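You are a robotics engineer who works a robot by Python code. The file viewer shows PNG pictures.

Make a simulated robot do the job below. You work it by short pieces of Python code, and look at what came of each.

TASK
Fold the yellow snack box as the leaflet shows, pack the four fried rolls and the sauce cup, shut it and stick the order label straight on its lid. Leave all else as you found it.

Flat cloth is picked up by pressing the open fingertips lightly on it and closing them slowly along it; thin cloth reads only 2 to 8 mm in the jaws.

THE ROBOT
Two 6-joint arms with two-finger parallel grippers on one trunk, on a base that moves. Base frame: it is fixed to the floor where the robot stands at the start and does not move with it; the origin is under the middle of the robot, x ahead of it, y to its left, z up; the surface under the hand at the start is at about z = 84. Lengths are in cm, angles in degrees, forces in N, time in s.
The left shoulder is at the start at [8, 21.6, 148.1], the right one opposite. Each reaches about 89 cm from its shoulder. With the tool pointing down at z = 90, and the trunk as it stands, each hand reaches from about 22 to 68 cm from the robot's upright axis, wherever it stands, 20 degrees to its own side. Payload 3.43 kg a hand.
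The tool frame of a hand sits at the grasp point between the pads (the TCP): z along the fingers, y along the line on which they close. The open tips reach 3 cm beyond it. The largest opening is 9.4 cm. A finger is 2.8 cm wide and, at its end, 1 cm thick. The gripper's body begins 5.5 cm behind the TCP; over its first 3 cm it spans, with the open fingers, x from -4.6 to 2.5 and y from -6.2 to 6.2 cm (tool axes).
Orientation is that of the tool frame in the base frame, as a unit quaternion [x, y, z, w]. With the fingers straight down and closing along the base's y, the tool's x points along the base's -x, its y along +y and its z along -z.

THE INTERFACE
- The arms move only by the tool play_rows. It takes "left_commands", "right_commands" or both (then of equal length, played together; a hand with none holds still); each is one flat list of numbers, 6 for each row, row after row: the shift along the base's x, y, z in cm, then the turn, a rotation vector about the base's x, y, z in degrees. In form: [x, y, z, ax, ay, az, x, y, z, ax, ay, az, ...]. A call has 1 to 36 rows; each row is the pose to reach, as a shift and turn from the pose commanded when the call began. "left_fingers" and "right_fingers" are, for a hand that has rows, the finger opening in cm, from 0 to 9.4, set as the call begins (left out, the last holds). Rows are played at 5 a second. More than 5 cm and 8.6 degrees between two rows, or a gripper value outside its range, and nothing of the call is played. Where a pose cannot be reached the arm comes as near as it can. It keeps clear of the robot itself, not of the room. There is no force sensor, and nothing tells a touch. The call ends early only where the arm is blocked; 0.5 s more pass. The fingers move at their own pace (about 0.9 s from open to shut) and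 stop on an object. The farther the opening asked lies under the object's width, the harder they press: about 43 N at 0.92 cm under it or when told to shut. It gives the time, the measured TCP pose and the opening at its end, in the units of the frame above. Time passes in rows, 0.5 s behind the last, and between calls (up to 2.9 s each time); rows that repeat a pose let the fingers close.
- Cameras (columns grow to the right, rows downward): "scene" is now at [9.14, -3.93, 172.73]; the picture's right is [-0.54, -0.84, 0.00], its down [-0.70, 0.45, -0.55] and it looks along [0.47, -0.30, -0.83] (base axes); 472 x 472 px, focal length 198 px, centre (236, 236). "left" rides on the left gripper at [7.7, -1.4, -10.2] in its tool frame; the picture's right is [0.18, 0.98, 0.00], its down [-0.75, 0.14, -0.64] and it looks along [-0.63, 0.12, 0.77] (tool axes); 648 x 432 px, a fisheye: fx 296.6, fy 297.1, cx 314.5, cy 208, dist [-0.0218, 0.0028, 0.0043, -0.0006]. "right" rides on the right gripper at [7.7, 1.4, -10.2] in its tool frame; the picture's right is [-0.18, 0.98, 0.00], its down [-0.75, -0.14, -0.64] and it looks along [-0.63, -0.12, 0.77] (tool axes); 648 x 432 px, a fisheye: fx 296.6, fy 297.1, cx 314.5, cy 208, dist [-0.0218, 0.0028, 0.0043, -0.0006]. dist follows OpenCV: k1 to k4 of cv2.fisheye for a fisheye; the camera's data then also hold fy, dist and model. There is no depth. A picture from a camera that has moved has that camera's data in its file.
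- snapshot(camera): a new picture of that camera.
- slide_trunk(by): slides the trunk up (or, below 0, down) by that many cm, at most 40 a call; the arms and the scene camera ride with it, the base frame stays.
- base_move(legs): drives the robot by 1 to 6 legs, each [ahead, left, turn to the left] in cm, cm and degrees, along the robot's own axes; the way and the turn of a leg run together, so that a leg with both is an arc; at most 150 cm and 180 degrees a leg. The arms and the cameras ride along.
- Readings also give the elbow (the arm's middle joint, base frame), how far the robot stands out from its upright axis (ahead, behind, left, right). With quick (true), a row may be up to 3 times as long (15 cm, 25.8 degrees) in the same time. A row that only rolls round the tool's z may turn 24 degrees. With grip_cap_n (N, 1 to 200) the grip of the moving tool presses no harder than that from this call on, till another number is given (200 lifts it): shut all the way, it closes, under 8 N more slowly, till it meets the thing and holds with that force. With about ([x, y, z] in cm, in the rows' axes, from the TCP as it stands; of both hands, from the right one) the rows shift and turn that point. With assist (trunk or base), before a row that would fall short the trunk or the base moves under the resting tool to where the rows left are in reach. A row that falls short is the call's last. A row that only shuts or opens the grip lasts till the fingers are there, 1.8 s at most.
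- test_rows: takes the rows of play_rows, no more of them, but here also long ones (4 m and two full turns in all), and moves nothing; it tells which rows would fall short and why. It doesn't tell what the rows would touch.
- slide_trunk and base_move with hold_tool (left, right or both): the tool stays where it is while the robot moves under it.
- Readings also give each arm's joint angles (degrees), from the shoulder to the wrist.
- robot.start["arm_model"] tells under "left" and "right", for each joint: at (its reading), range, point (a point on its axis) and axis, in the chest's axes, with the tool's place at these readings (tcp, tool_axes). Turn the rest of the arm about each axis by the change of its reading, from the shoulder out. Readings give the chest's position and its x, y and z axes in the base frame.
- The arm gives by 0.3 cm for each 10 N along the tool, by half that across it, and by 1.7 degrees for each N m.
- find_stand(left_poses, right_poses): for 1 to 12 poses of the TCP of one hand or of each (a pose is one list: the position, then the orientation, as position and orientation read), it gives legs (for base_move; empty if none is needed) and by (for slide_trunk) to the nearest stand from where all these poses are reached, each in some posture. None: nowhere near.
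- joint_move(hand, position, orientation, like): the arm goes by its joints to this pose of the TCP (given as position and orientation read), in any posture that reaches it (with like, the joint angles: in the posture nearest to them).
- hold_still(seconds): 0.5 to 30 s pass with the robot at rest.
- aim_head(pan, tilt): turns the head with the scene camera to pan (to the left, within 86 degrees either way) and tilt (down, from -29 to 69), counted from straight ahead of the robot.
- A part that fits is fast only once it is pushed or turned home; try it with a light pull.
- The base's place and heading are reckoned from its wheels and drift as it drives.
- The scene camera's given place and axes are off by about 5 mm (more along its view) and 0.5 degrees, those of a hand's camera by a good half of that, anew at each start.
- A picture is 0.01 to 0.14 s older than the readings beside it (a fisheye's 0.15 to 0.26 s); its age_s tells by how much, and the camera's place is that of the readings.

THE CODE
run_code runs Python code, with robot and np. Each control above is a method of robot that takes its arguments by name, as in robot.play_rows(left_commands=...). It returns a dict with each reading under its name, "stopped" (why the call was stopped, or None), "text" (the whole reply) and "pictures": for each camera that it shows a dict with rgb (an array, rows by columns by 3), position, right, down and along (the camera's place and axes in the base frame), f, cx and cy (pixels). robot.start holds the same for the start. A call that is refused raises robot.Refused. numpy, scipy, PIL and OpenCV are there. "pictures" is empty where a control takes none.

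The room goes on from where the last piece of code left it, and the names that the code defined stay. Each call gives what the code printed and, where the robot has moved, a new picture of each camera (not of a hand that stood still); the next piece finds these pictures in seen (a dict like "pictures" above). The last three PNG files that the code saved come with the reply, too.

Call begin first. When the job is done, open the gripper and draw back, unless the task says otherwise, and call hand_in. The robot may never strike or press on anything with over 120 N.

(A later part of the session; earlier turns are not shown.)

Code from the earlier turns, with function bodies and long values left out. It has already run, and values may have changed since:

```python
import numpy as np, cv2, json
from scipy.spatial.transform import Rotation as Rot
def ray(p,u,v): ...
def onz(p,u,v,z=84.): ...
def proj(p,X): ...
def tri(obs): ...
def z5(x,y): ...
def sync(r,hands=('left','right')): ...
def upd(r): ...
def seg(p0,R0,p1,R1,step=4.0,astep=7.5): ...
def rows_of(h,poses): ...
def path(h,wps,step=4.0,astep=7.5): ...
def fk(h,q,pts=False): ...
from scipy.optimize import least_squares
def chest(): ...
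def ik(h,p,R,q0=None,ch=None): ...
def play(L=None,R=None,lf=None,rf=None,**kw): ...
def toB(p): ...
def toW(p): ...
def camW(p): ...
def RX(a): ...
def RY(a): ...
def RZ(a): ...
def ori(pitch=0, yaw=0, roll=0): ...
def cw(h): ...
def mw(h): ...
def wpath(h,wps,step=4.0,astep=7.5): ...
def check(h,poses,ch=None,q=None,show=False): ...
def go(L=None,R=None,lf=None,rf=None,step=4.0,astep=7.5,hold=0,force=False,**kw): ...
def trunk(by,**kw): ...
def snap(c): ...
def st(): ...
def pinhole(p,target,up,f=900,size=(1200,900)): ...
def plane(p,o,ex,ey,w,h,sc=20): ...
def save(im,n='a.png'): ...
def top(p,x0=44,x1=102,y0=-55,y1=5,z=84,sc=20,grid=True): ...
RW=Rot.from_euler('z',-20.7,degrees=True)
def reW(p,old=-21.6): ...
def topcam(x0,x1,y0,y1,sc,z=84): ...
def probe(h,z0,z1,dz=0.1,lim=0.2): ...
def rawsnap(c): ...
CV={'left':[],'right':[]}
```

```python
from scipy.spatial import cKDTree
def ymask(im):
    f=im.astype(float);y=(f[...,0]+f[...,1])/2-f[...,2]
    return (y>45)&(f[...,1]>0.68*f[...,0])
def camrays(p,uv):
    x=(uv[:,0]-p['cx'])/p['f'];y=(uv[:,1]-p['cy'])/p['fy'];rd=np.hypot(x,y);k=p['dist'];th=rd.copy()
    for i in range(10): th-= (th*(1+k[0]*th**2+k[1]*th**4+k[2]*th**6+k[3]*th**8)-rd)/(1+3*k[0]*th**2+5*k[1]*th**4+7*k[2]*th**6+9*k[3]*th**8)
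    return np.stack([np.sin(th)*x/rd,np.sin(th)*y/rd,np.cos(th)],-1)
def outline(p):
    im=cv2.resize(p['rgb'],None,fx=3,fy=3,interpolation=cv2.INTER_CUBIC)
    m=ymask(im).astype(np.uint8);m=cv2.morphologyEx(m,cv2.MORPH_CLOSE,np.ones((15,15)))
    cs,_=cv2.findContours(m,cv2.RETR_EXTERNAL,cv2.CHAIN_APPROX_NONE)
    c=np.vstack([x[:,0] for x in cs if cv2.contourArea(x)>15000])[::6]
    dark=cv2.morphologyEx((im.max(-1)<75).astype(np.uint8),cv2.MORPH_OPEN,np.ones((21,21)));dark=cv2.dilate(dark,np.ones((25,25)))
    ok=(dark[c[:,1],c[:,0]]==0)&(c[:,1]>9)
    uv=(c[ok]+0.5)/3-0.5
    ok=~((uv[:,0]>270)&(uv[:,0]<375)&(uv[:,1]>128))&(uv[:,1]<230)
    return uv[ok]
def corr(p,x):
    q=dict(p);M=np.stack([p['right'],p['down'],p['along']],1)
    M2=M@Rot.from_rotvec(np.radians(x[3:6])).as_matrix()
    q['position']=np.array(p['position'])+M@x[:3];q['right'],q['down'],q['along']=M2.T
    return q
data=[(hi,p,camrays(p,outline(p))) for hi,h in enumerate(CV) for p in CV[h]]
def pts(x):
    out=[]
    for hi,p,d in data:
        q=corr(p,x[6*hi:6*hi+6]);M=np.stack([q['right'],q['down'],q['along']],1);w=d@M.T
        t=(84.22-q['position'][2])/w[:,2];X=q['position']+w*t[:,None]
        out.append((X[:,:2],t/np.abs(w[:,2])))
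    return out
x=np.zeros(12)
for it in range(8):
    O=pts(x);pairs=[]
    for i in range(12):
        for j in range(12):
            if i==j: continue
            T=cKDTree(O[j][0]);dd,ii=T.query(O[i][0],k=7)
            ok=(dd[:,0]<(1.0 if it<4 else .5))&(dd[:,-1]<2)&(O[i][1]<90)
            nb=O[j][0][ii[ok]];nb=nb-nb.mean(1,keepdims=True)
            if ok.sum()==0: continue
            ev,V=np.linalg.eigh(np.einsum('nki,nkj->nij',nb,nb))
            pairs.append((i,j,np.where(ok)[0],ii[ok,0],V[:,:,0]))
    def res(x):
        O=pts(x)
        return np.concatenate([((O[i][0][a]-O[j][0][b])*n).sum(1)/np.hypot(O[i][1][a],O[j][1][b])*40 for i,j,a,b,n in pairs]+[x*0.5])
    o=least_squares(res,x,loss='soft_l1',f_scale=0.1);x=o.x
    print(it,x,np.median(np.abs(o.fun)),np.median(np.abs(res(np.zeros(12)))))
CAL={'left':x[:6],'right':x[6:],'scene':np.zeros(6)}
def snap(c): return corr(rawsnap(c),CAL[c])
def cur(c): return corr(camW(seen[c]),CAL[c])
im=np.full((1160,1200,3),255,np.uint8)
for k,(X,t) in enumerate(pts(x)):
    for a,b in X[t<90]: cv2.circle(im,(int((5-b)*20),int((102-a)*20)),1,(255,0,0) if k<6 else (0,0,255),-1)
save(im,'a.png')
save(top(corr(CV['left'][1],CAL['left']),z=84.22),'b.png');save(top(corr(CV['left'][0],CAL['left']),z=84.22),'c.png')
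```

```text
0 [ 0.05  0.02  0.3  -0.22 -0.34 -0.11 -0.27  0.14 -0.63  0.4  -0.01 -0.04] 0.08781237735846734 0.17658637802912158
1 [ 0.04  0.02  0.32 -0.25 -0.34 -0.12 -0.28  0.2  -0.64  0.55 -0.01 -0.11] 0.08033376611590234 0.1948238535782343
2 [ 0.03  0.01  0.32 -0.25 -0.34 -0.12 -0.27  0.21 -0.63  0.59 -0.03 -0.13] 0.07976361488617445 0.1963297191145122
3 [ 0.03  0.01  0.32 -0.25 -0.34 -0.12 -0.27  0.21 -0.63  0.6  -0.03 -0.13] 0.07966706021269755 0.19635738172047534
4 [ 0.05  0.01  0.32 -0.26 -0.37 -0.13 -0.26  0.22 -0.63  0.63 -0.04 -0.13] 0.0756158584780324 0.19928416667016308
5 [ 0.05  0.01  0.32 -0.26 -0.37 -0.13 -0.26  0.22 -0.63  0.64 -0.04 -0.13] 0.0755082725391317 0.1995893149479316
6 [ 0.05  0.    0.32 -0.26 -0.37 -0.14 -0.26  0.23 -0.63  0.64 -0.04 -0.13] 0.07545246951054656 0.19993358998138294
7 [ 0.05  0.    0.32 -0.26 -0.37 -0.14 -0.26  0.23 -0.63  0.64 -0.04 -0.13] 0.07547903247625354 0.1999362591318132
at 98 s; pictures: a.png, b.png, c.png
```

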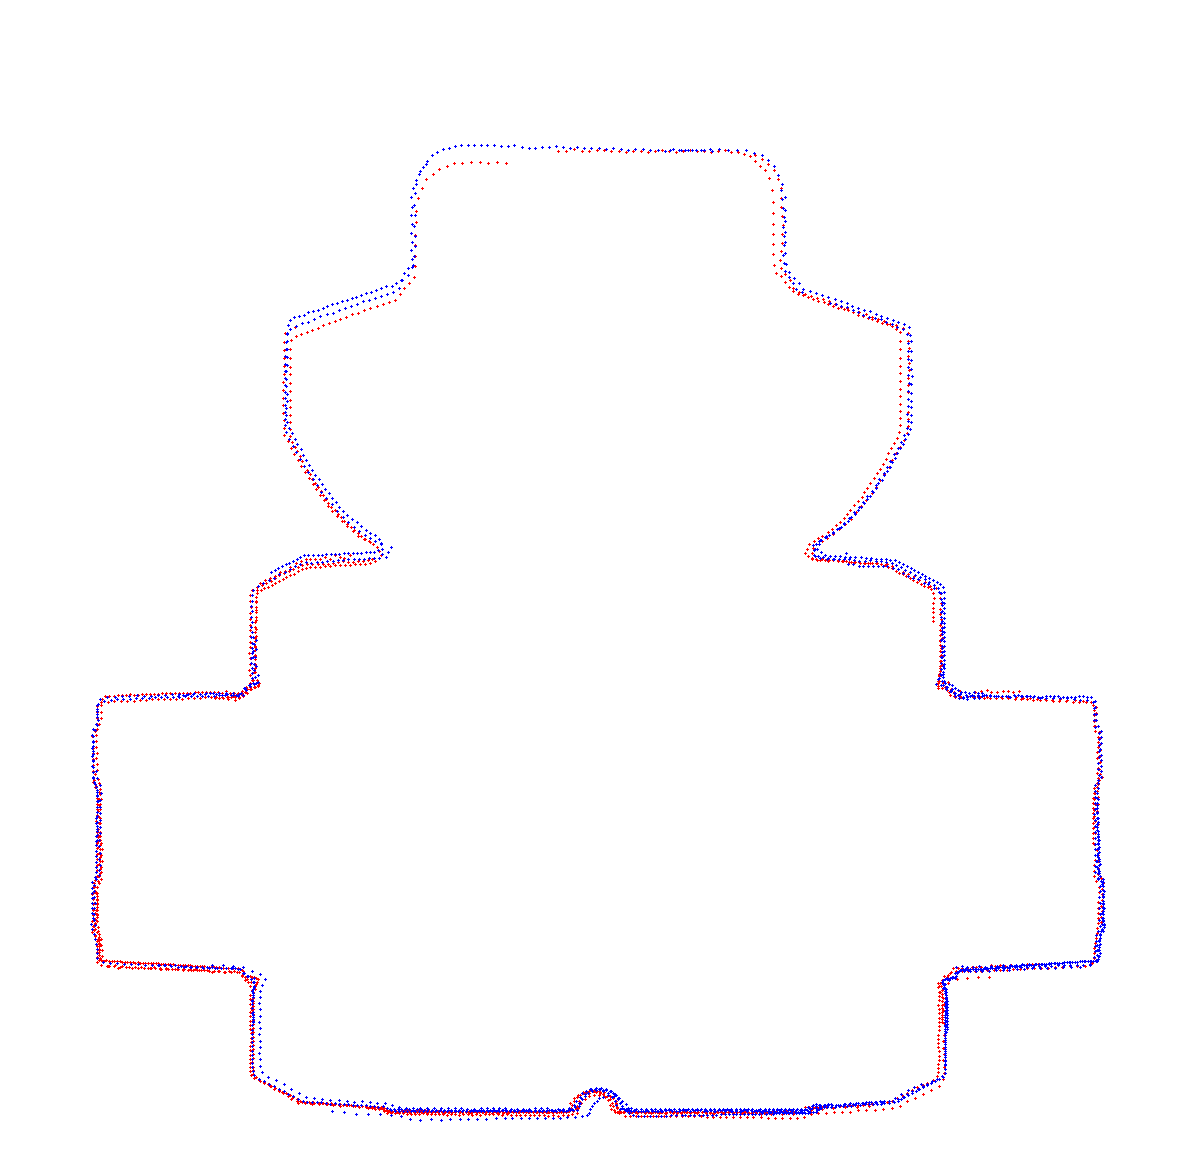

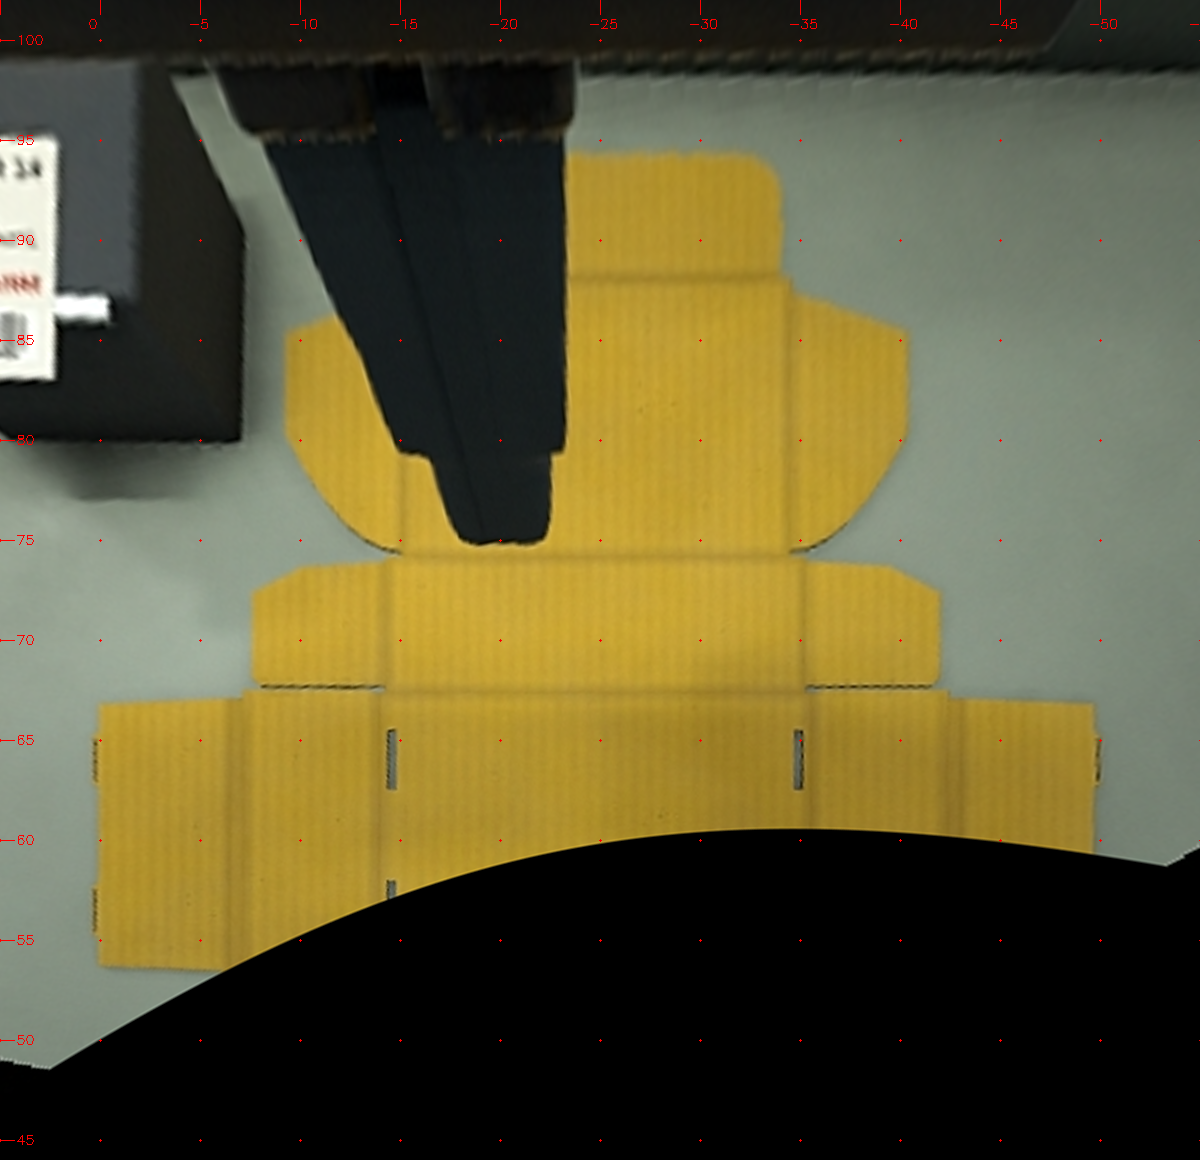

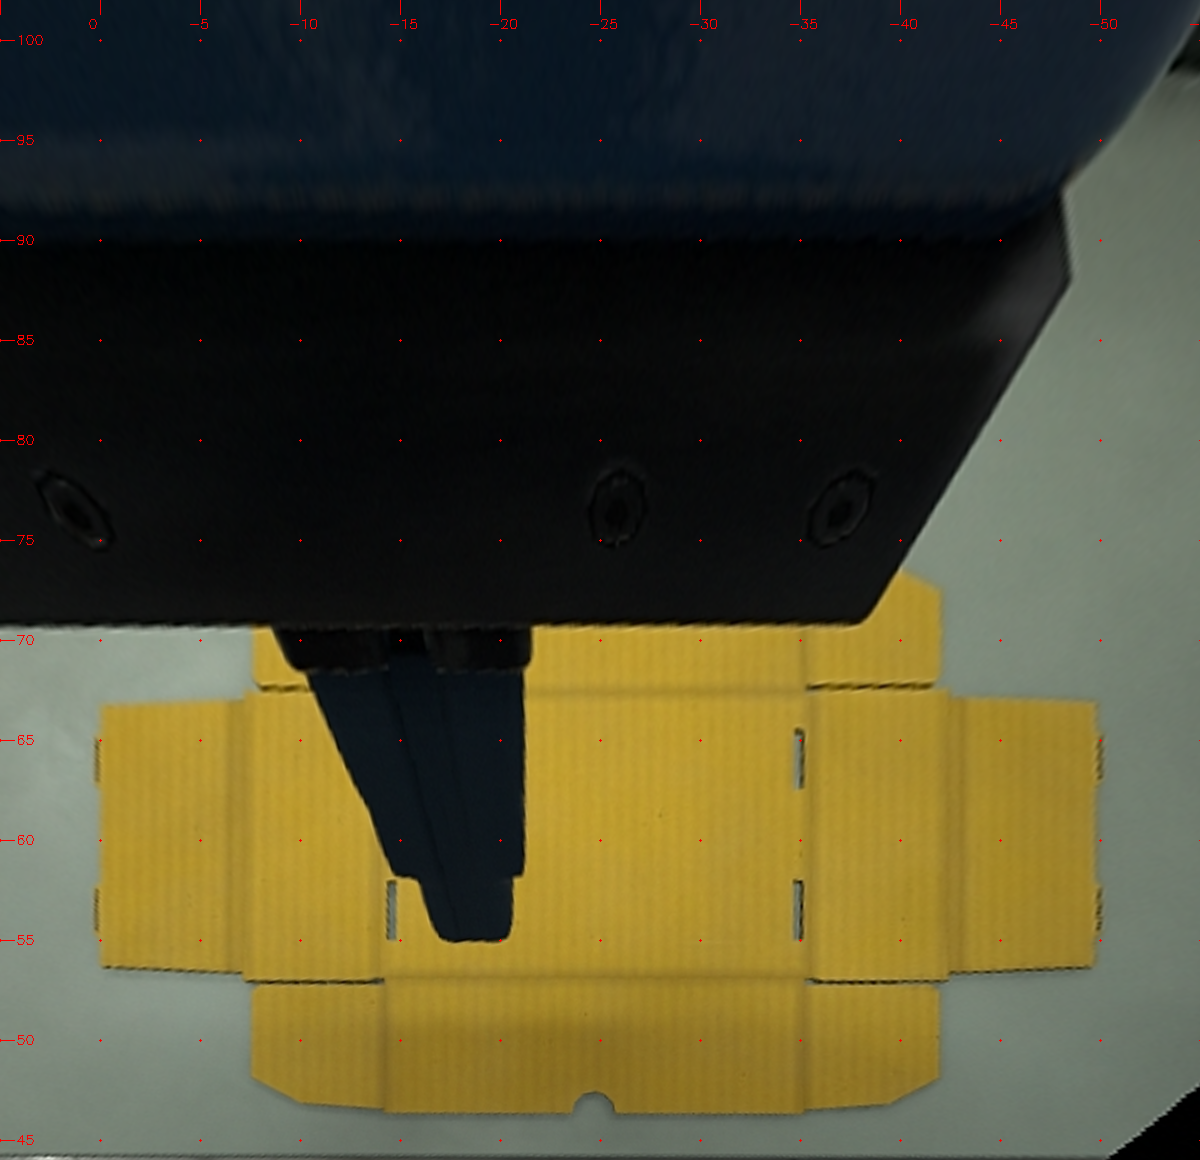

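```python
go(R=[([61,-30.5,92],ori(0)),([61,-30.5,87.8],None)],L=[([44.3,-19,94],ori(0)),([44.3,-19,87.6],None)])
go(R=[([61,-30.5,86.85],None)],L=[([44.3,-19,86.9],None)],step=0.3)
st()
for u in (44.6,44.8,45.0,45.15,45.3):
    go(L=[([u,-19,86.92],None)]);print(u,mw('left')[0],mw('right')[0])
```

```text
left [ 44.11 -19.01  86.97] err [-0.19 -0.01  0.07] [ 0.15 -0.2  -0.28] z [ 0.  0. -1.] y [0. 1. 0.] w 0.0 q [-31.0, 2.4, 0.0, 86.4, -0.2, -88.8, 31.6]
right [ 61.04 -30.4   87.23] err [0.04 0.1  0.38] [-0.32 -0.17 -0.03] z [ 0.   -0.01 -1.  ] y [ 0.    1.   -0.01] w 0.0 q [-15.0, 27.3, 0.0, 51.8, -0.2, -79.1, 14.3]
t 101.7 chest [  4.23 -21.2  147.84]
44.6 [ 44.45 -19.03  87.06] [ 61.04 -30.4   87.23]
44.8 [ 44.77 -19.15  86.96] [ 61.04 -30.4   87.23]
45.0 [ 44.82 -19.05  87.03] [ 61.04 -30.4   87.23]
45.15 [ 44.94 -18.94  87.03] [ 61.04 -30.4   87.23]
45.3 [ 45.12 -18.98  86.93] [ 61.06 -30.39  87.23]
at 104 s; pictures: scene, right, left
```

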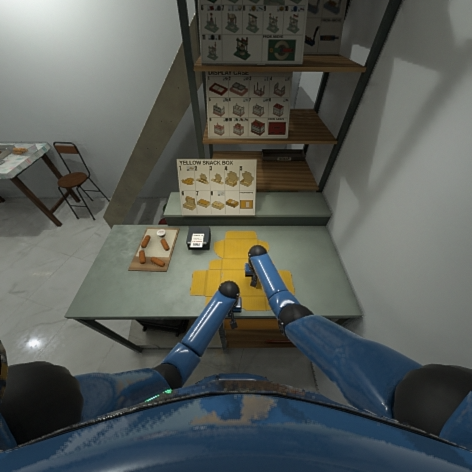

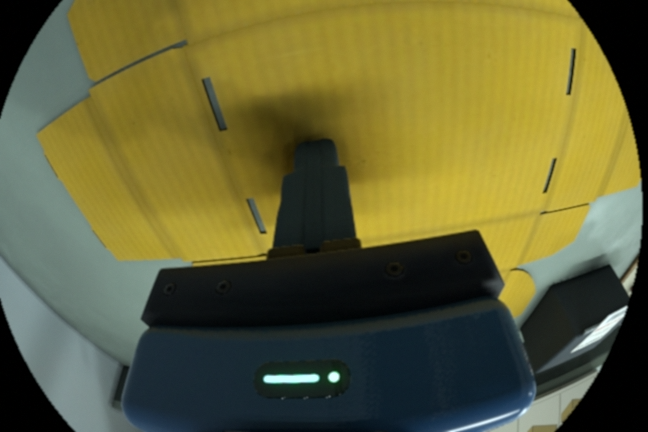

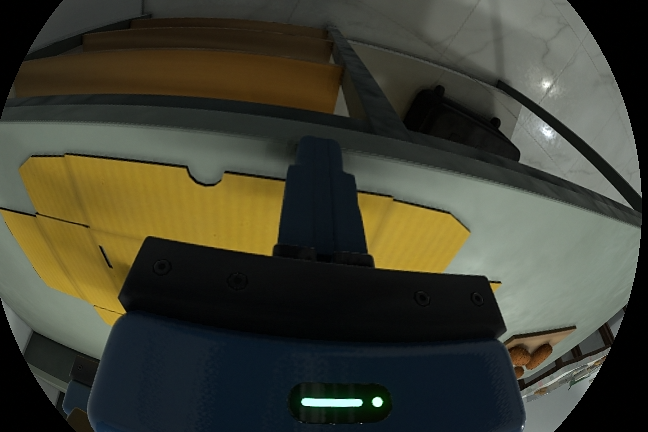

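```python
def arc_front(th,rad,uc=53.4): 
    t=np.radians(th);return [uc-rad*np.cos(t)-1.4,-19,87.0+rad*np.sin(t)]
go(L=[(arc_front(t,6.65-0.004*t),None) for t in (2,4,7,10,13,16,19,22,25)])
st()
```

```text
left [ 45.85 -18.99  89.86] err [-0.21  0.01  0.09] [ 0.29 -0.3  -0.03] z [ 0.01  0.01 -1.  ] y [0.   1.   0.01] w 0.0 q [-29.5, 4.4, 0.0, 89.2, -0.2, -93.6, 30.1]
right [ 61.09 -30.48  87.31] err [0.09 0.02 0.46] [-0.32 -0.17 -0.03] z [ 0.   -0.01 -1.  ] y [ 0.    1.   -0.01] w 0.0 q [-15.0, 27.3, 0.0, 51.9, -0.2, -79.1, 14.4]
t 106.1 chest [  4.41 -21.25 147.9 ]
at 106 s; pictures: scene, left
```

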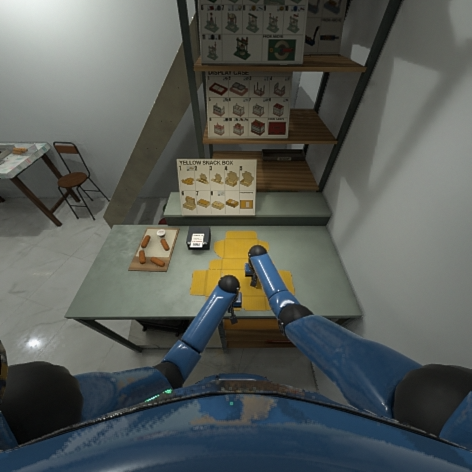

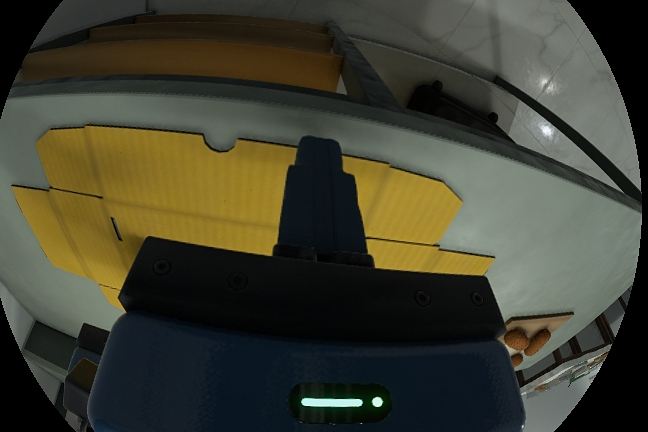

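```python
def tcp(R,pt,w): return np.array(w,float)-R.apply(pt)
go(R=[([61,-30.5,90],None)],L=[([44,-18,92],None)])
RH=ori(40,90)
go(R=[(tcp(RH,[1.4,0,3],[61,-21,87]),RH),(tcp(RH,[1.4,0,3],[61,-21,84.8]),RH)],L=[([44.3,-20,90],None),([44.3,-20,87.6],None)])
go(R=[(tcp(RH,[1.4,0,3],[61,-21,83.65]),RH)],L=[([44.3,-20,86.9],None)],step=0.3)
st()
for u in (44.8,45.0,45.2,45.4,45.6):
    go(L=[([u,-20,86.92],None)]);print(u,mw('left')[0],mw('right')[0])
```

```text
left [ 44.09 -20.02  86.95] err [-0.21 -0.02  0.05] [ 0.17 -0.32 -0.17] z [ 0.01  0.   -1.  ] y [0. 1. 0.] w 0.0 q [-32.2, 3.3, 0.0, 85.0, -0.1, -88.3, 32.7]
right [ 61.12 -21.78  87.54] err [0.12 0.08 0.69] [ 0.39 -0.19 -0.02] z [ 0.    0.65 -0.76] y [-1.  0. -0.] w 0.0 q [-9.8, 31.0, 0.0, 36.0, 44.0, -66.8, -99.0]
t 113.3 chest [  4.32 -21.25 148.03]
44.8 [ 44.64 -19.93  87.09] [ 61.12 -21.78  87.54]
45.0 [ 44.83 -19.97  87.05] [ 61.12 -21.78  87.55]
45.2 [ 44.98 -19.9   87.03] [ 61.12 -21.78  87.55]
45.4 [ 45.24 -19.89  87.16] [ 61.12 -21.78  87.55]
45.6 [ 45.28 -19.9   87.17] [ 61.12 -21.78  87.55]
at 116 s; pictures: scene, right, left
```

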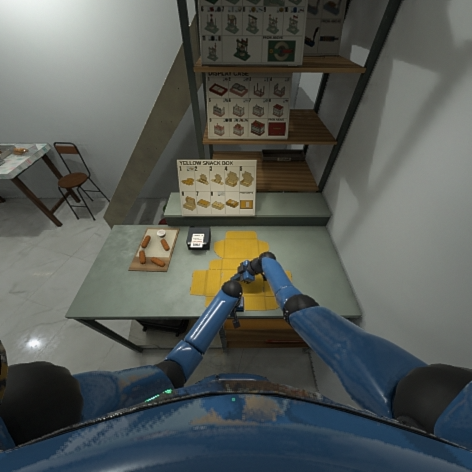

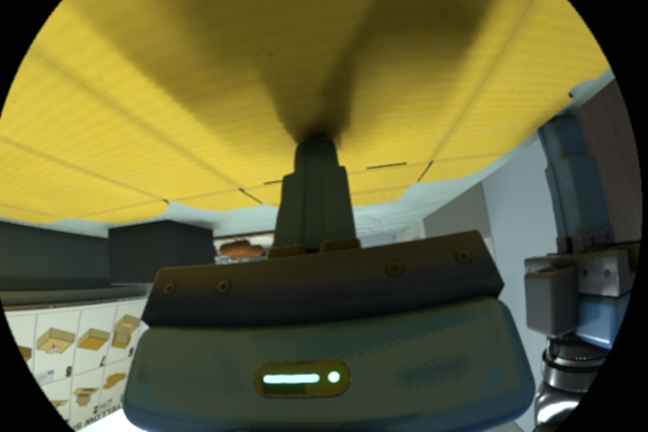

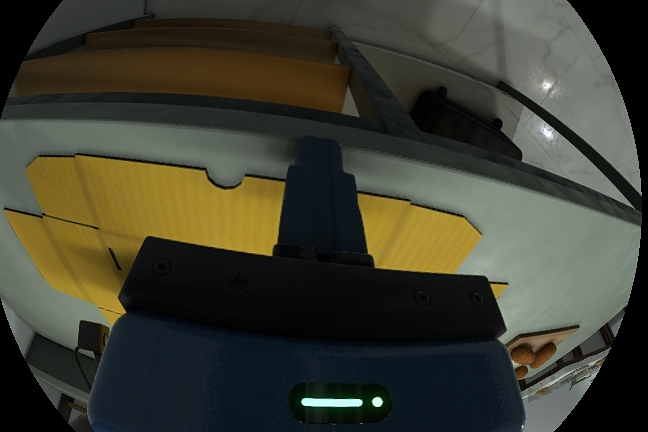

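```python
st()
def arc_front(th,rad,uc=53.6): 
    t=np.radians(th);return [uc-rad*np.cos(t)-1.4,-20,87.0+rad*np.sin(t)]
go(L=[(arc_front(t,6.6-0.004*t),None) for t in (1,2,3,4,6,8,10,12)])
st()
```

```text
left [ 45.28 -19.9   87.17] err [-0.32  0.1   0.25] [ 0.32  0.17 -0.28] z [-0.    0.01 -1.  ] y [0.   1.   0.01] w 0.0 q [-31.2, 5.2, 0.0, 82.7, -0.1, -88.3, 31.7]
right [ 61.12 -21.78  87.55] err [0.12 0.08 0.7 ] [ 0.19 -0.49 -0.03] z [ 0.01  0.65 -0.76] y [-1.    0.   -0.01] w 0.0 q [-9.8, 31.0, 0.0, 35.9, 43.9, -66.6, -99.0]
t 116.1 chest [  4.16 -21.21 148.04]
left [ 45.83 -20.09  88.46] err [ 0.04 -0.09  0.1 ] [ 0.17 -0.32 -0.15] z [ 0.01  0.   -1.  ] y [0. 1. 0.] w 0.0 q [-31.1, 5.1, 0.0, 85.5, -0.3, -90.5, 31.6]
right [ 61.19 -21.83  87.49] err [0.19 0.02 0.64] [ 0.18 -0.43 -0.18] z [ 0.01  0.65 -0.76] y [-1.    0.   -0.01] w 0.0 q [-9.7, 30.9, 0.0, 36.2, 43.9, -66.7, -98.9]
t 118.0 chest [  4.48 -21.2  148.15]
at 118 s; pictures: scene, left
```

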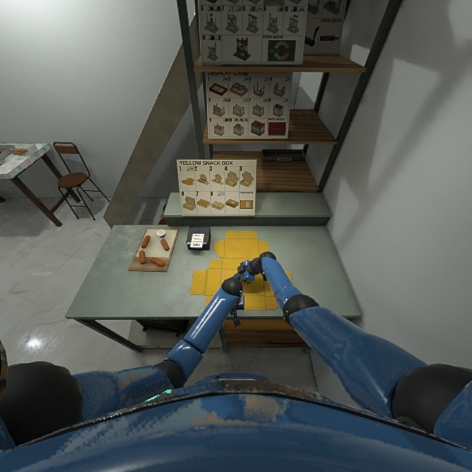

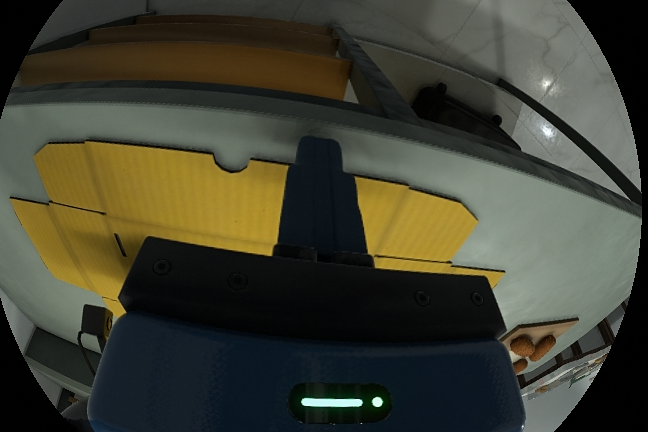

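```python
go(L=[([44,-18,94],None),([48,-2,99],None)],R=[(tcp(RH,[1.4,0,3],[61,-21,86.5]),RH)])
go(R=[([62,-26,92],ori(0)),([63,-24.8,88],ori(0))],rf=7)
go(R=[([63,-24.8,87.05],None)],step=0.3)
go(R=[([57.6,-24.8,87.05],None)],step=0.4)
st()
go(R=[([57.6,-24.8,91],None),([52,-24.8,98],ori(-5))],rf=9.4)
p=snap('right');save(top(p,x0=36,x1=76,y0=-55,y1=5,z=84.22))
```

```text
left [47.9  -2.21 99.03] err [-0.1  -0.21  0.03] [ 0.15 -0.2  -0.15] z [ 0.  0. -1.] y [0. 1. 0.] w 0.0 q [-3.5, 0.7, 0.0, 109.9, -0.2, -110.5, 4.0]
right [ 57.61 -24.83  87.23] err [ 0.01 -0.03  0.18] [-0.11 -0.02 -0.03] z [ 0. -0. -1.] y [ 0.  1. -0.] w 7.01 q [-22.4, 23.8, 0.0, 57.4, -0.1, -81.0, 21.8]
t 128.3 chest [  4.5  -21.23 148.04]
at 129 s; pictures: scene, right, left, a.png
```

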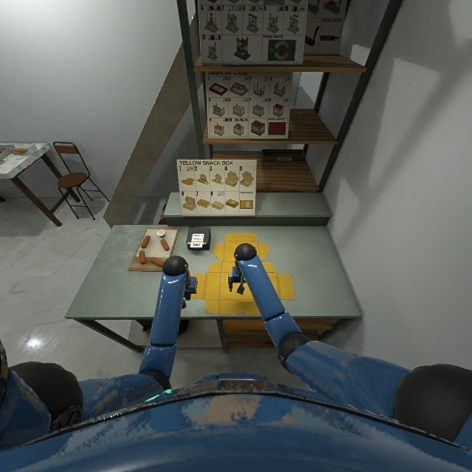

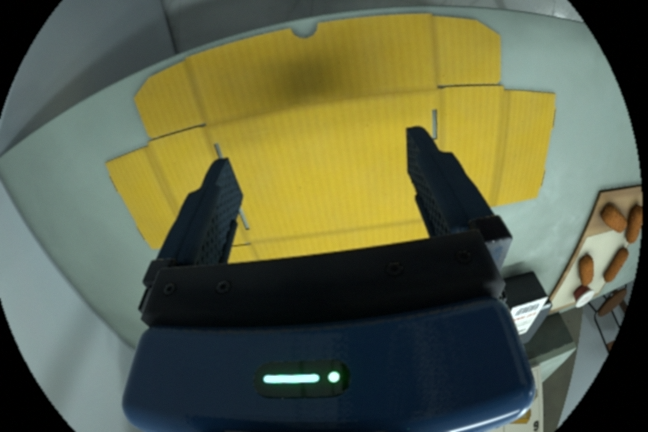

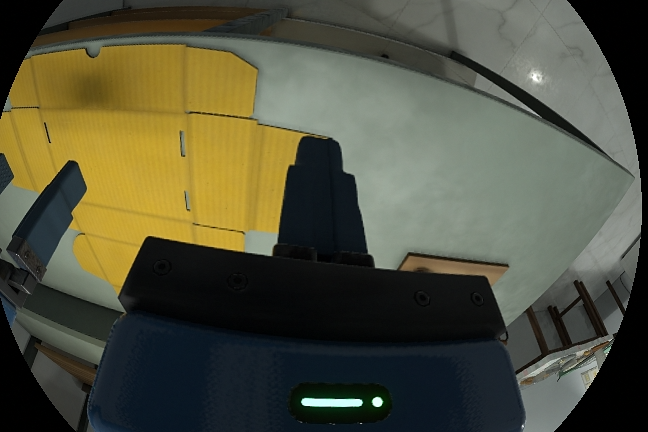

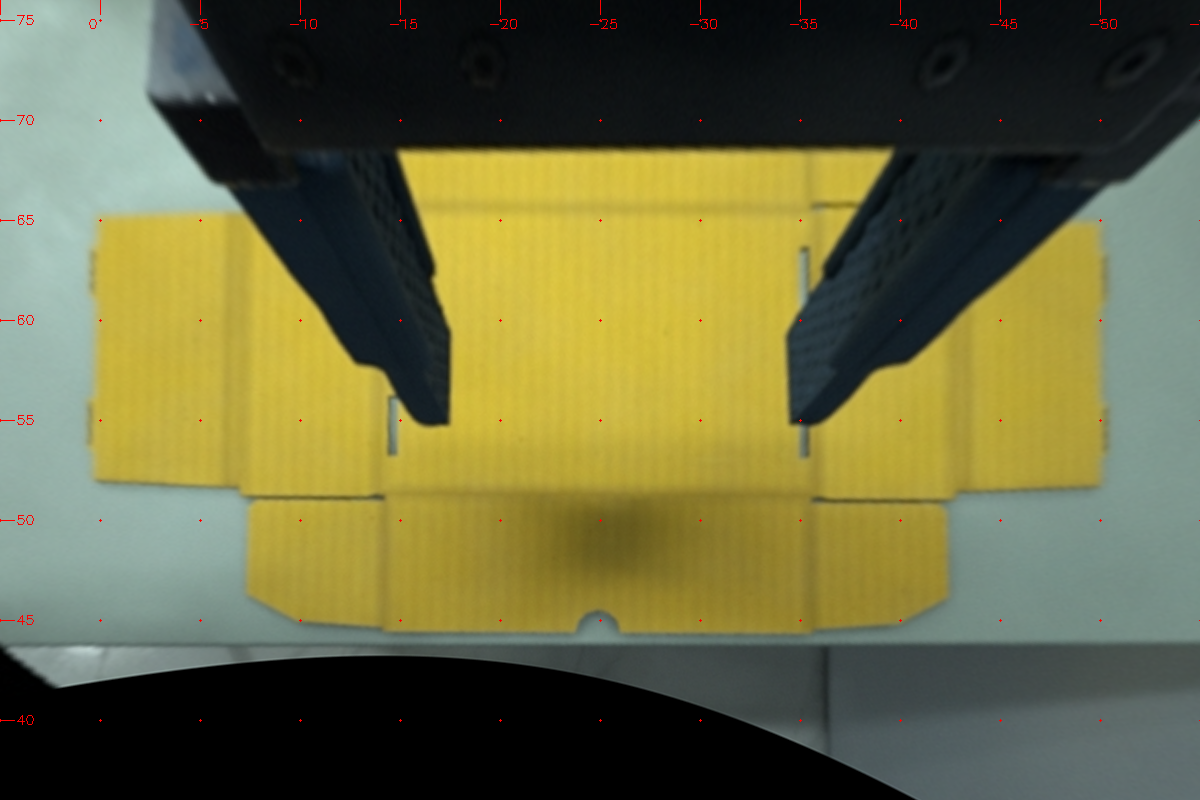

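```python
go(R=[([61,-24.8,92],ori(0)),([61,-24.8,88],ori(0))],rf=7)
go(R=[([61,-24.8,86.85],None)],step=0.3)
go(R=[([57.4,-24.8,86.85],None)],step=0.3)
st()
go(R=[([57.4,-24.8,91],None),([49,-24.8,98],ori(-5))],rf=9.4)
p=snap('right');save(top(p,x0=36,x1=76,y0=-55,y1=5,z=84.22))
```

```text
left [48.01 -2.2  99.03] err [ 0.01 -0.2   0.03] [ 0.15 -0.2  -0.15] z [ 0.  0. -1.] y [0. 1. 0.] w 0.0 q [-3.5, 0.7, 0.0, 109.9, -0.2, -110.5, 4.0]
right [ 57.6  -24.54  87.37] err [0.2  0.26 0.52] [ 0.04 -0.23 -0.28] z [ 0.  0. -1.] y [0. 1. 0.] w 7.01 q [-22.6, 23.8, 0.0, 57.4, -0.1, -80.9, 22.1]
t 134.5 chest [  4.53 -21.2  148.04]
at 136 s; pictures: scene, right, a.png
```

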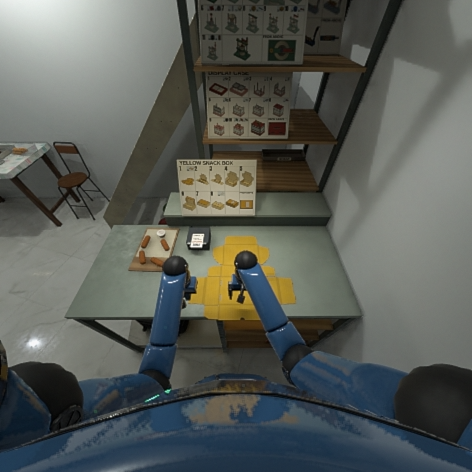

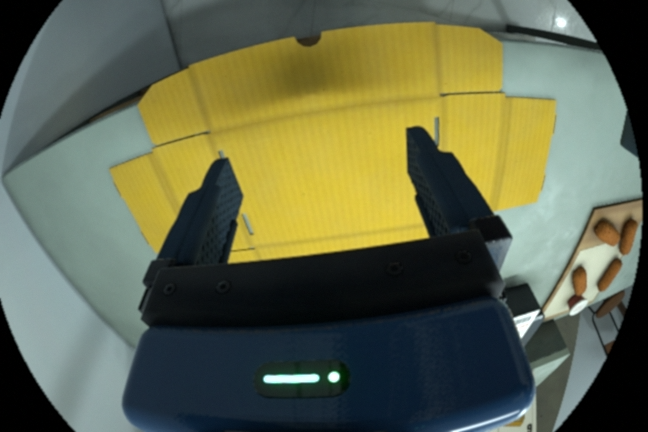

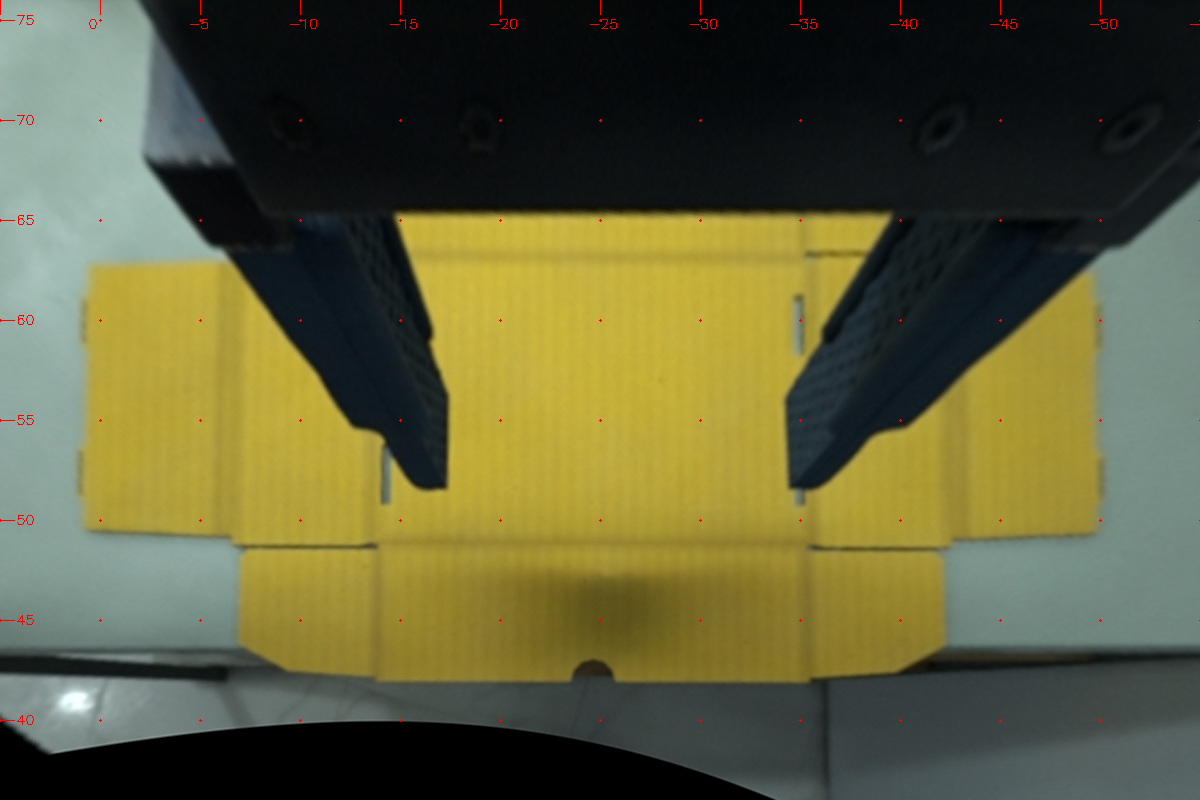

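```python
go(R=[([58,-24.8,92],ori(0)),([58,-24.8,88],ori(0))],rf=7)
go(R=[([58,-24.8,86.85],None)],step=0.3)
go(R=[([56,-24.8,86.85],None)],step=0.3)
go(R=[([56,-24.8,91],None),([48,-24.8,98],ori(-5))],rf=9.4)
p=snap('right');save(top(p,x0=36,x1=76,y0=-55,y1=5,z=84.22))
def test(L=None,R=None):
    a={}
    l=wpath('left',L,8,20) if L else None; r_=wpath('right',R,8,20) if R else None
    n=max(len(l or []),len(r_ or []))
    if l:a['left_commands']=rows_of('left',l+[l[-1]]*(n-len(l)))
    if r_:a['right_commands']=rows_of('right',r_+[r_[-1]]*(n-len(r_)))
    print(robot.test_rows(**a)['text'])
RL=ori(60)
test(L=[([40,-12,92],ori(30)),(tcp(RL,[-1.4,0,3],[39,-19,82.5]),RL),(tcp(RL,[-1.4,0,3],[42.8,-19,82.5]),RL)])
print(ik('left',toB(tcp(RL,[-1.4,0,3],[39,-19,82.5])),RW*RL))
```

```text
left hand would fall short: row 4, 5 (row 4: the arm would meet the robot's body; short by 4.2 cm and 11.0 degrees; no clear posture reaches the last pose from here; it does with the base -10.0 cm ahead and 0.0 to the left; it does with the tool turned by [-7.0, 3.0, -13.0] degrees about the base axes; with assist the robot looks for a place from which the rows are in reach)
(array([-74.65, -14.69,   0.  ,  74.75, -68.84, -63.94, 111.04]), np.float64(2.4426723061049816e-07))
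at 141 s; pictures: scene, right, a.png
```

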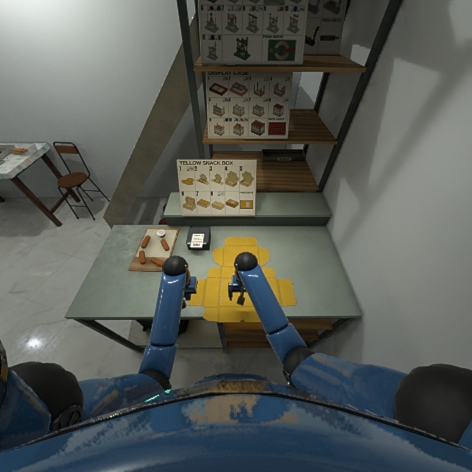

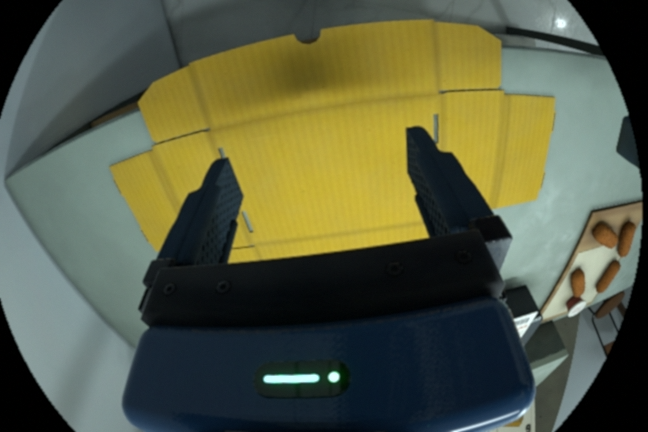

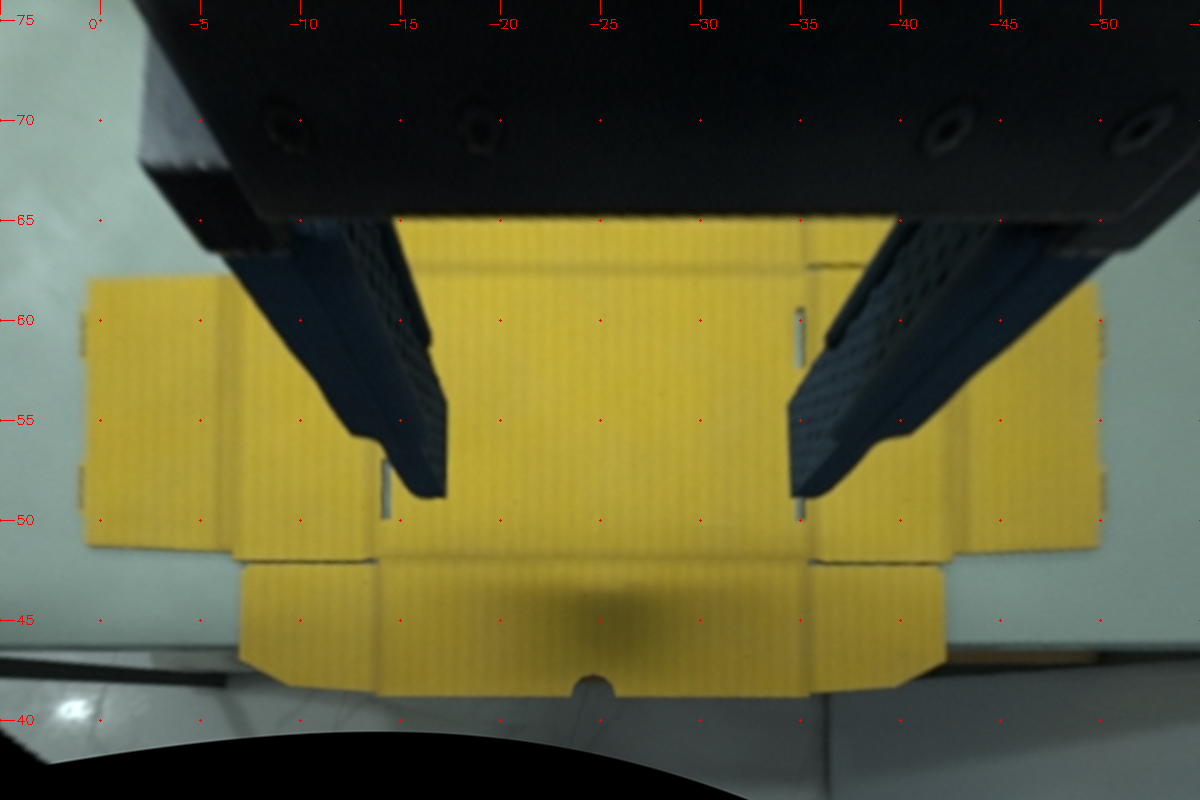

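```python
for yaw,pit in((-25,55),(-35,55),(-35,45)):
    RL=ori(pit,yaw)
    test(L=[([42,-12,92],ori(30,yaw)),(tcp(RL,[-1.4,1,3],[40,-18,81.8]),RL),(tcp(RL,[-1.4,1,3],[43,-18,81.8]),RL),(tcp(RL,[-1.4,1,3],[43,-18,85]),RL),(tcp(RL,[-1.4,1,3],[48,-18,89]),RL)])
    print(ik('left',toB(tcp(RL,[-1.4,1,3],[40,-18,81.8])),RW*RL))
```

```text
every row is in reach
(array([-51.1 , -24.41,   0.  ,  83.64, -72.1 , -22.84,  86.87]), np.float64(8.862314734213361e-13))
every row is in reach
(array([-36.64, -25.79,   0.  ,  84.37, -27.95,  -4.1 ,  29.24]), np.float64(4.999566517898973e-12))
every row is in reach
(array([-36.26, -25.54,   0.  ,  91.4 ,  -3.89, -20.94,   5.04]), np.float64(1.529631726087193e-11))
at 141 s; pictures: scene
```

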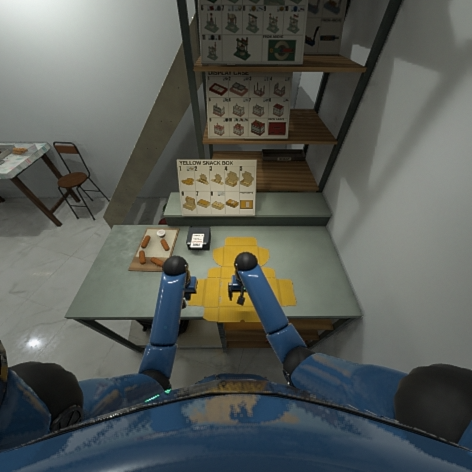

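```python
RH=ori(35,90);RL=ori(45,-35);CL=[-1.4,1,3]
go(R=[([56,-27,94],ori(10,40)),(tcp(RH,[1.4,0,3],[59,-25,87]),RH),(tcp(RH,[1.4,0,3],[59,-25,84.8]),RH)],rf=0)
go(R=[(tcp(RH,[1.4,0,3],[59,-25,83.85]),RH)],step=0.3)
go(L=[([40,-12,93],ori(30,-35)),(tcp(RL,CL,[39.5,-19,88]),RL),(tcp(RL,CL,[39.5,-19,81.3]),RL)])
go(L=[(tcp(RL,CL,[43.0,-19,81.3]),RL)],step=1)
st()
```

```text
left [ 39.78 -18.2   82.53] err [-0.1  -0.17  0.1 ] [ 0.13 -0.12 -0.13] z [ 0.58 -0.41 -0.71] y [0.58 0.82 0.  ] w 0.0 q [-33.6, -20.9, 0.0, 87.8, 0.9, -22.0, -1.4]
right [ 59.21 -25.48  87.58] err [0.21 0.1  0.47] [ 0.17 -0.1  -0.02] z [ 0.    0.58 -0.82] y [-1.  0. -0.] w 0.0 q [-7.6, 23.0, 0.0, 52.0, 36.4, -73.7, -93.3]
t 149.9 chest [  4.41 -21.14 148.13]
at 150 s; pictures: scene, right, left
```

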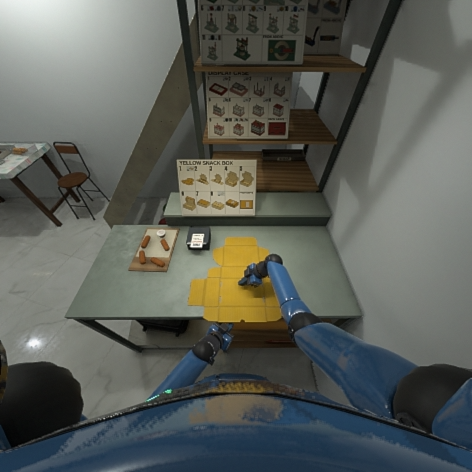

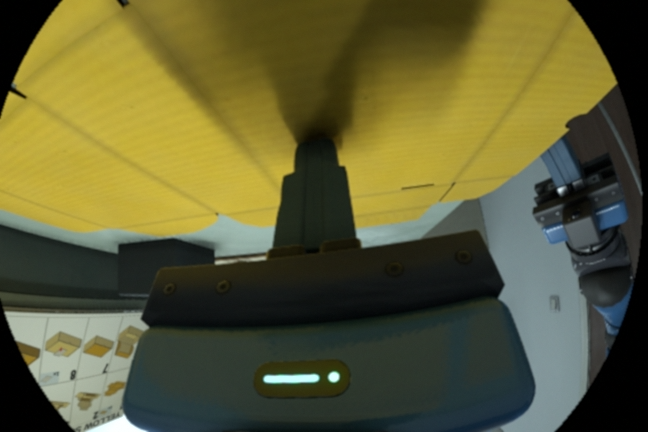

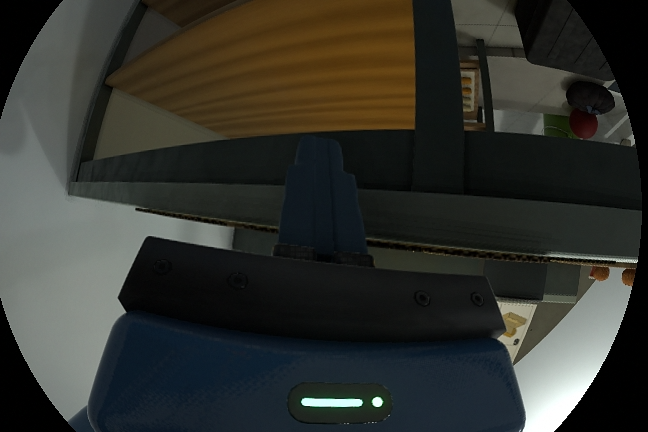

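```python
UC=48.25
def fw(th):
    t=np.radians(th)
    if th<=50: c=np.array([-6.9*np.cos(t)+1.75,6.9*np.sin(t)-2.2])
    else:
        r_=np.interp(th,[50,90],[4.1,5.3]);c=r_*np.array([-np.cos(t),np.sin(t)])+0.2*np.array([-np.sin(t),-np.cos(t)])
    return (tcp(RL,CL,[UC+c[0],-19,84.15+c[1]]),RL)
go(L=[fw(t) for t in range(0,51,5)])
st();a=snap('right')
go(L=[fw(t) for t in range(55,101,5)])
st();save(a)
```

```text
left [ 41.96 -18.01  88.28] err [-0.48  0.03 -0.09] [-0.01 -0.06 -0.03] z [ 0.58 -0.41 -0.71] y [0.57 0.82 0.  ] w 0.0 q [-29.4, -22.2, 0.0, 100.1, 6.1, -33.1, -8.5]
right [ 59.61 -25.5   87.69] err [0.61 0.07 0.58] [-0.03 -0.85 -0.49] z [ 0.02  0.57 -0.82] y [-1.    0.01 -0.01] w 0.0 q [-7.4, 23.0, 0.0, 52.1, 36.5, -73.3, -93.5]
t 152.6 chest [  4.39 -21.1  148.12]
left [ 45.5  -17.89  90.58] err [-0.35  0.14  0.04] [-0.07  0.01 -0.23] z [ 0.58 -0.41 -0.71] y [ 0.58  0.82 -0.  ] w 0.0 q [-24.7, -18.5, 0.0, 101.7, 10.9, -39.1, -15.3]
right [ 59.61 -25.45  87.67] err [0.61 0.12 0.56] [ 0.33 -0.83 -0.35] z [ 0.02  0.58 -0.82] y [-1.    0.01 -0.01] w 0.0 q [-7.5, 23.0, 0.0, 52.0, 36.7, -73.2, -93.5]
t 154.9 chest [  4.43 -21.14 148.13]
at 155 s; pictures: scene, left, a.png
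```

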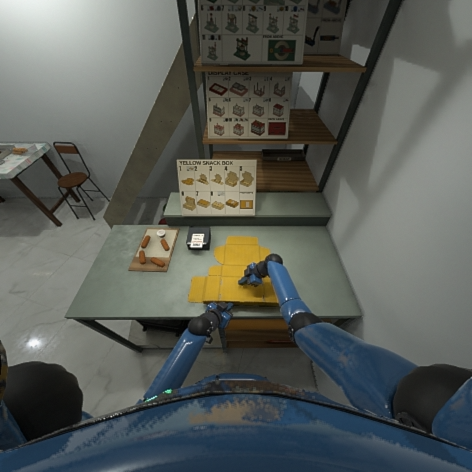

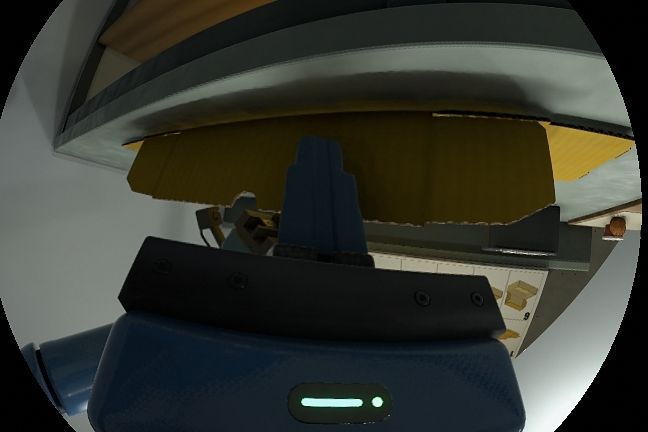

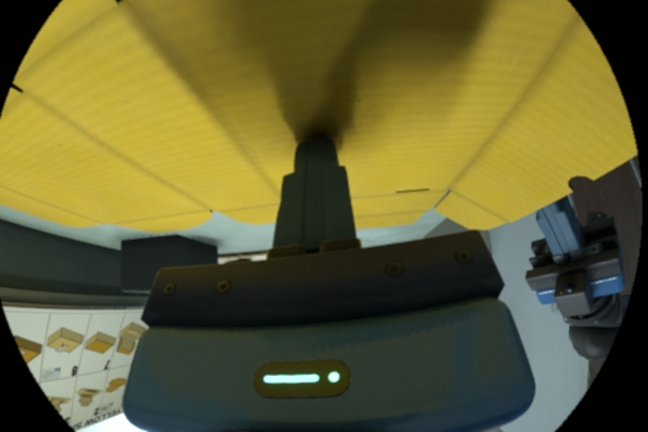

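```python
D2,W2,H=7.12,10.78,6.8
BOX=dict(u=55.5,v=-24.6,yaw=0,F=90,B=0,Ld=0,T=0,EL=0,ER=0,FL=0,FR=0,BL=0,BR=0,SL=0,SR=0,S2L=0,S2R=0,S3L=0,S3R=0)
def Tm(R=None,t=(0,0,0)):
    M=np.eye(4);M[:3,3]=t
    if R is not None:M[:3,:3]=R.as_matrix()
    return M
def frames(b):
    # each panel frame: x runs outward from its crease, y along the crease, z = inner face normal
    f={};f['base']=Tm(RZ(b['yaw']),(b['u'],b['v'],b.get('z',84.15)))
    def ch(par,t,dirn,a): return f[par]@Tm(RZ(dirn)*RY(-a),t)
    f['F']=ch('base',(-D2,0,0),180,b['F']);f['B']=ch('base',(D2,0,0),0,b['B'])
    f['FL']=ch('F',(0,-10.48,0),-90,b['FL']);f['FR']=ch('F',(0,10.48,0),90,b['FR'])
    f['BL']=ch('B',(0,10.48,0),90,b['BL']);f['BR']=ch('B',(0,-10.48,0),-90,b['BR'])
    f['Ld']=ch('B',(H,0,0),0,b['Ld']);f['T']=ch('Ld',(13.95,0,0),0,b['T'])
    f['EL']=ch('Ld',(0,9.7,0),90,b['EL']);f['ER']=ch('Ld',(0,-9.7,0),-90,b['ER'])
    for k,sg in(('L',1),('R',-1)):
        f['S'+k]=ch('base',(0,sg*W2,0),90*sg,b['S'+k]);f['S2'+k]=ch('S'+k,(H,0,0),0,b['S2'+k]);f['S3'+k]=ch('S2'+k,(0.72,0,0),0,b['S3'+k])
    return f
cf=[(0,0.3),(6.3,0.3),(6.7,0.7),(6.7,5.0),(4.3,6.3),(0,6.65)]
ef=[(0,0.15),(1,0.4),(2.6,1.4),(4.4,3.6),(5.85,6.0),(5.85,11.3),(0,13.3)]
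def rect(l,w): return [(0,-w),(l,-w),(l,w),(0,w)]
POLY=dict(base=[(-D2,-W2),(D2,-W2),(D2,W2),(-D2,W2)],F=[(0,-10.48),(H,-10.48),(H,-1),(H-1,0),(H,1),(H,10.48),(0,10.48)],B=rect(H,10.48),Ld=rect(13.95,9.7),
 T=[(0,-9.3),(4.8,-9.3),(6.25,-7.9),(6.25,7.9),(4.8,9.3),(0,9.3)],FL=cf,FR=[(a,-b_) for a,b_ in cf],BL=[(a,-b_) for a,b_ in cf],BR=cf,EL=[(a,-b_) for a,b_ in ef],ER=ef)
for k in 'LR':
    POLY['S'+k]=rect(H,7.25);POLY['S2'+k]=rect(.72,6.85);POLY['S3'+k]=[(0,-6.85),(6.55,-6.55),(6.55,6.55),(0,6.85)]
def bp(b,k,x,y,z=0): return (frames(b)[k]@np.array([x,y,z,1.]))[:3]
def overlay(p,b=None,keys=None,zoom=2,col=(255,0,0),rot=False):
    b=b or BOX;f=frames(b);im=cv2.resize(p['rgb'],None,fx=zoom,fy=zoom,interpolation=cv2.INTER_CUBIC)
    for k,poly in POLY.items():
        if keys and k not in keys: continue
        P=np.array([(f[k]@np.array([a,c,0,1]))[:3] for a,c in poly+poly[:1]])
        Q=np.vstack([np.linspace(P[i],P[i+1],max(2,int(np.linalg.norm(P[i+1]-P[i])*2.5))) for i in range(len(P)-1)])
        Q=Q[(Q-p['position'])@p['along']>0.5]
        if len(Q)==0: continue
        for a,c in (proj(p,Q)+0.5)*zoom-0.5:
            if abs(a)<5000 and abs(c)<5000: cv2.circle(im,(int(round(a)),int(round(c))),1,col,-1)
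    return im[::-1,::-1].copy() if rot else im
go(L=[(cw('left')[0]+[-5,0,0],None),([42,-8,96],ori(30,-45)),([49,-3,95],ori(25,-85))])
pl=snap('left');save(overlay(pl))
```

```text
at 158 s; pictures: scene, left, a.png
```

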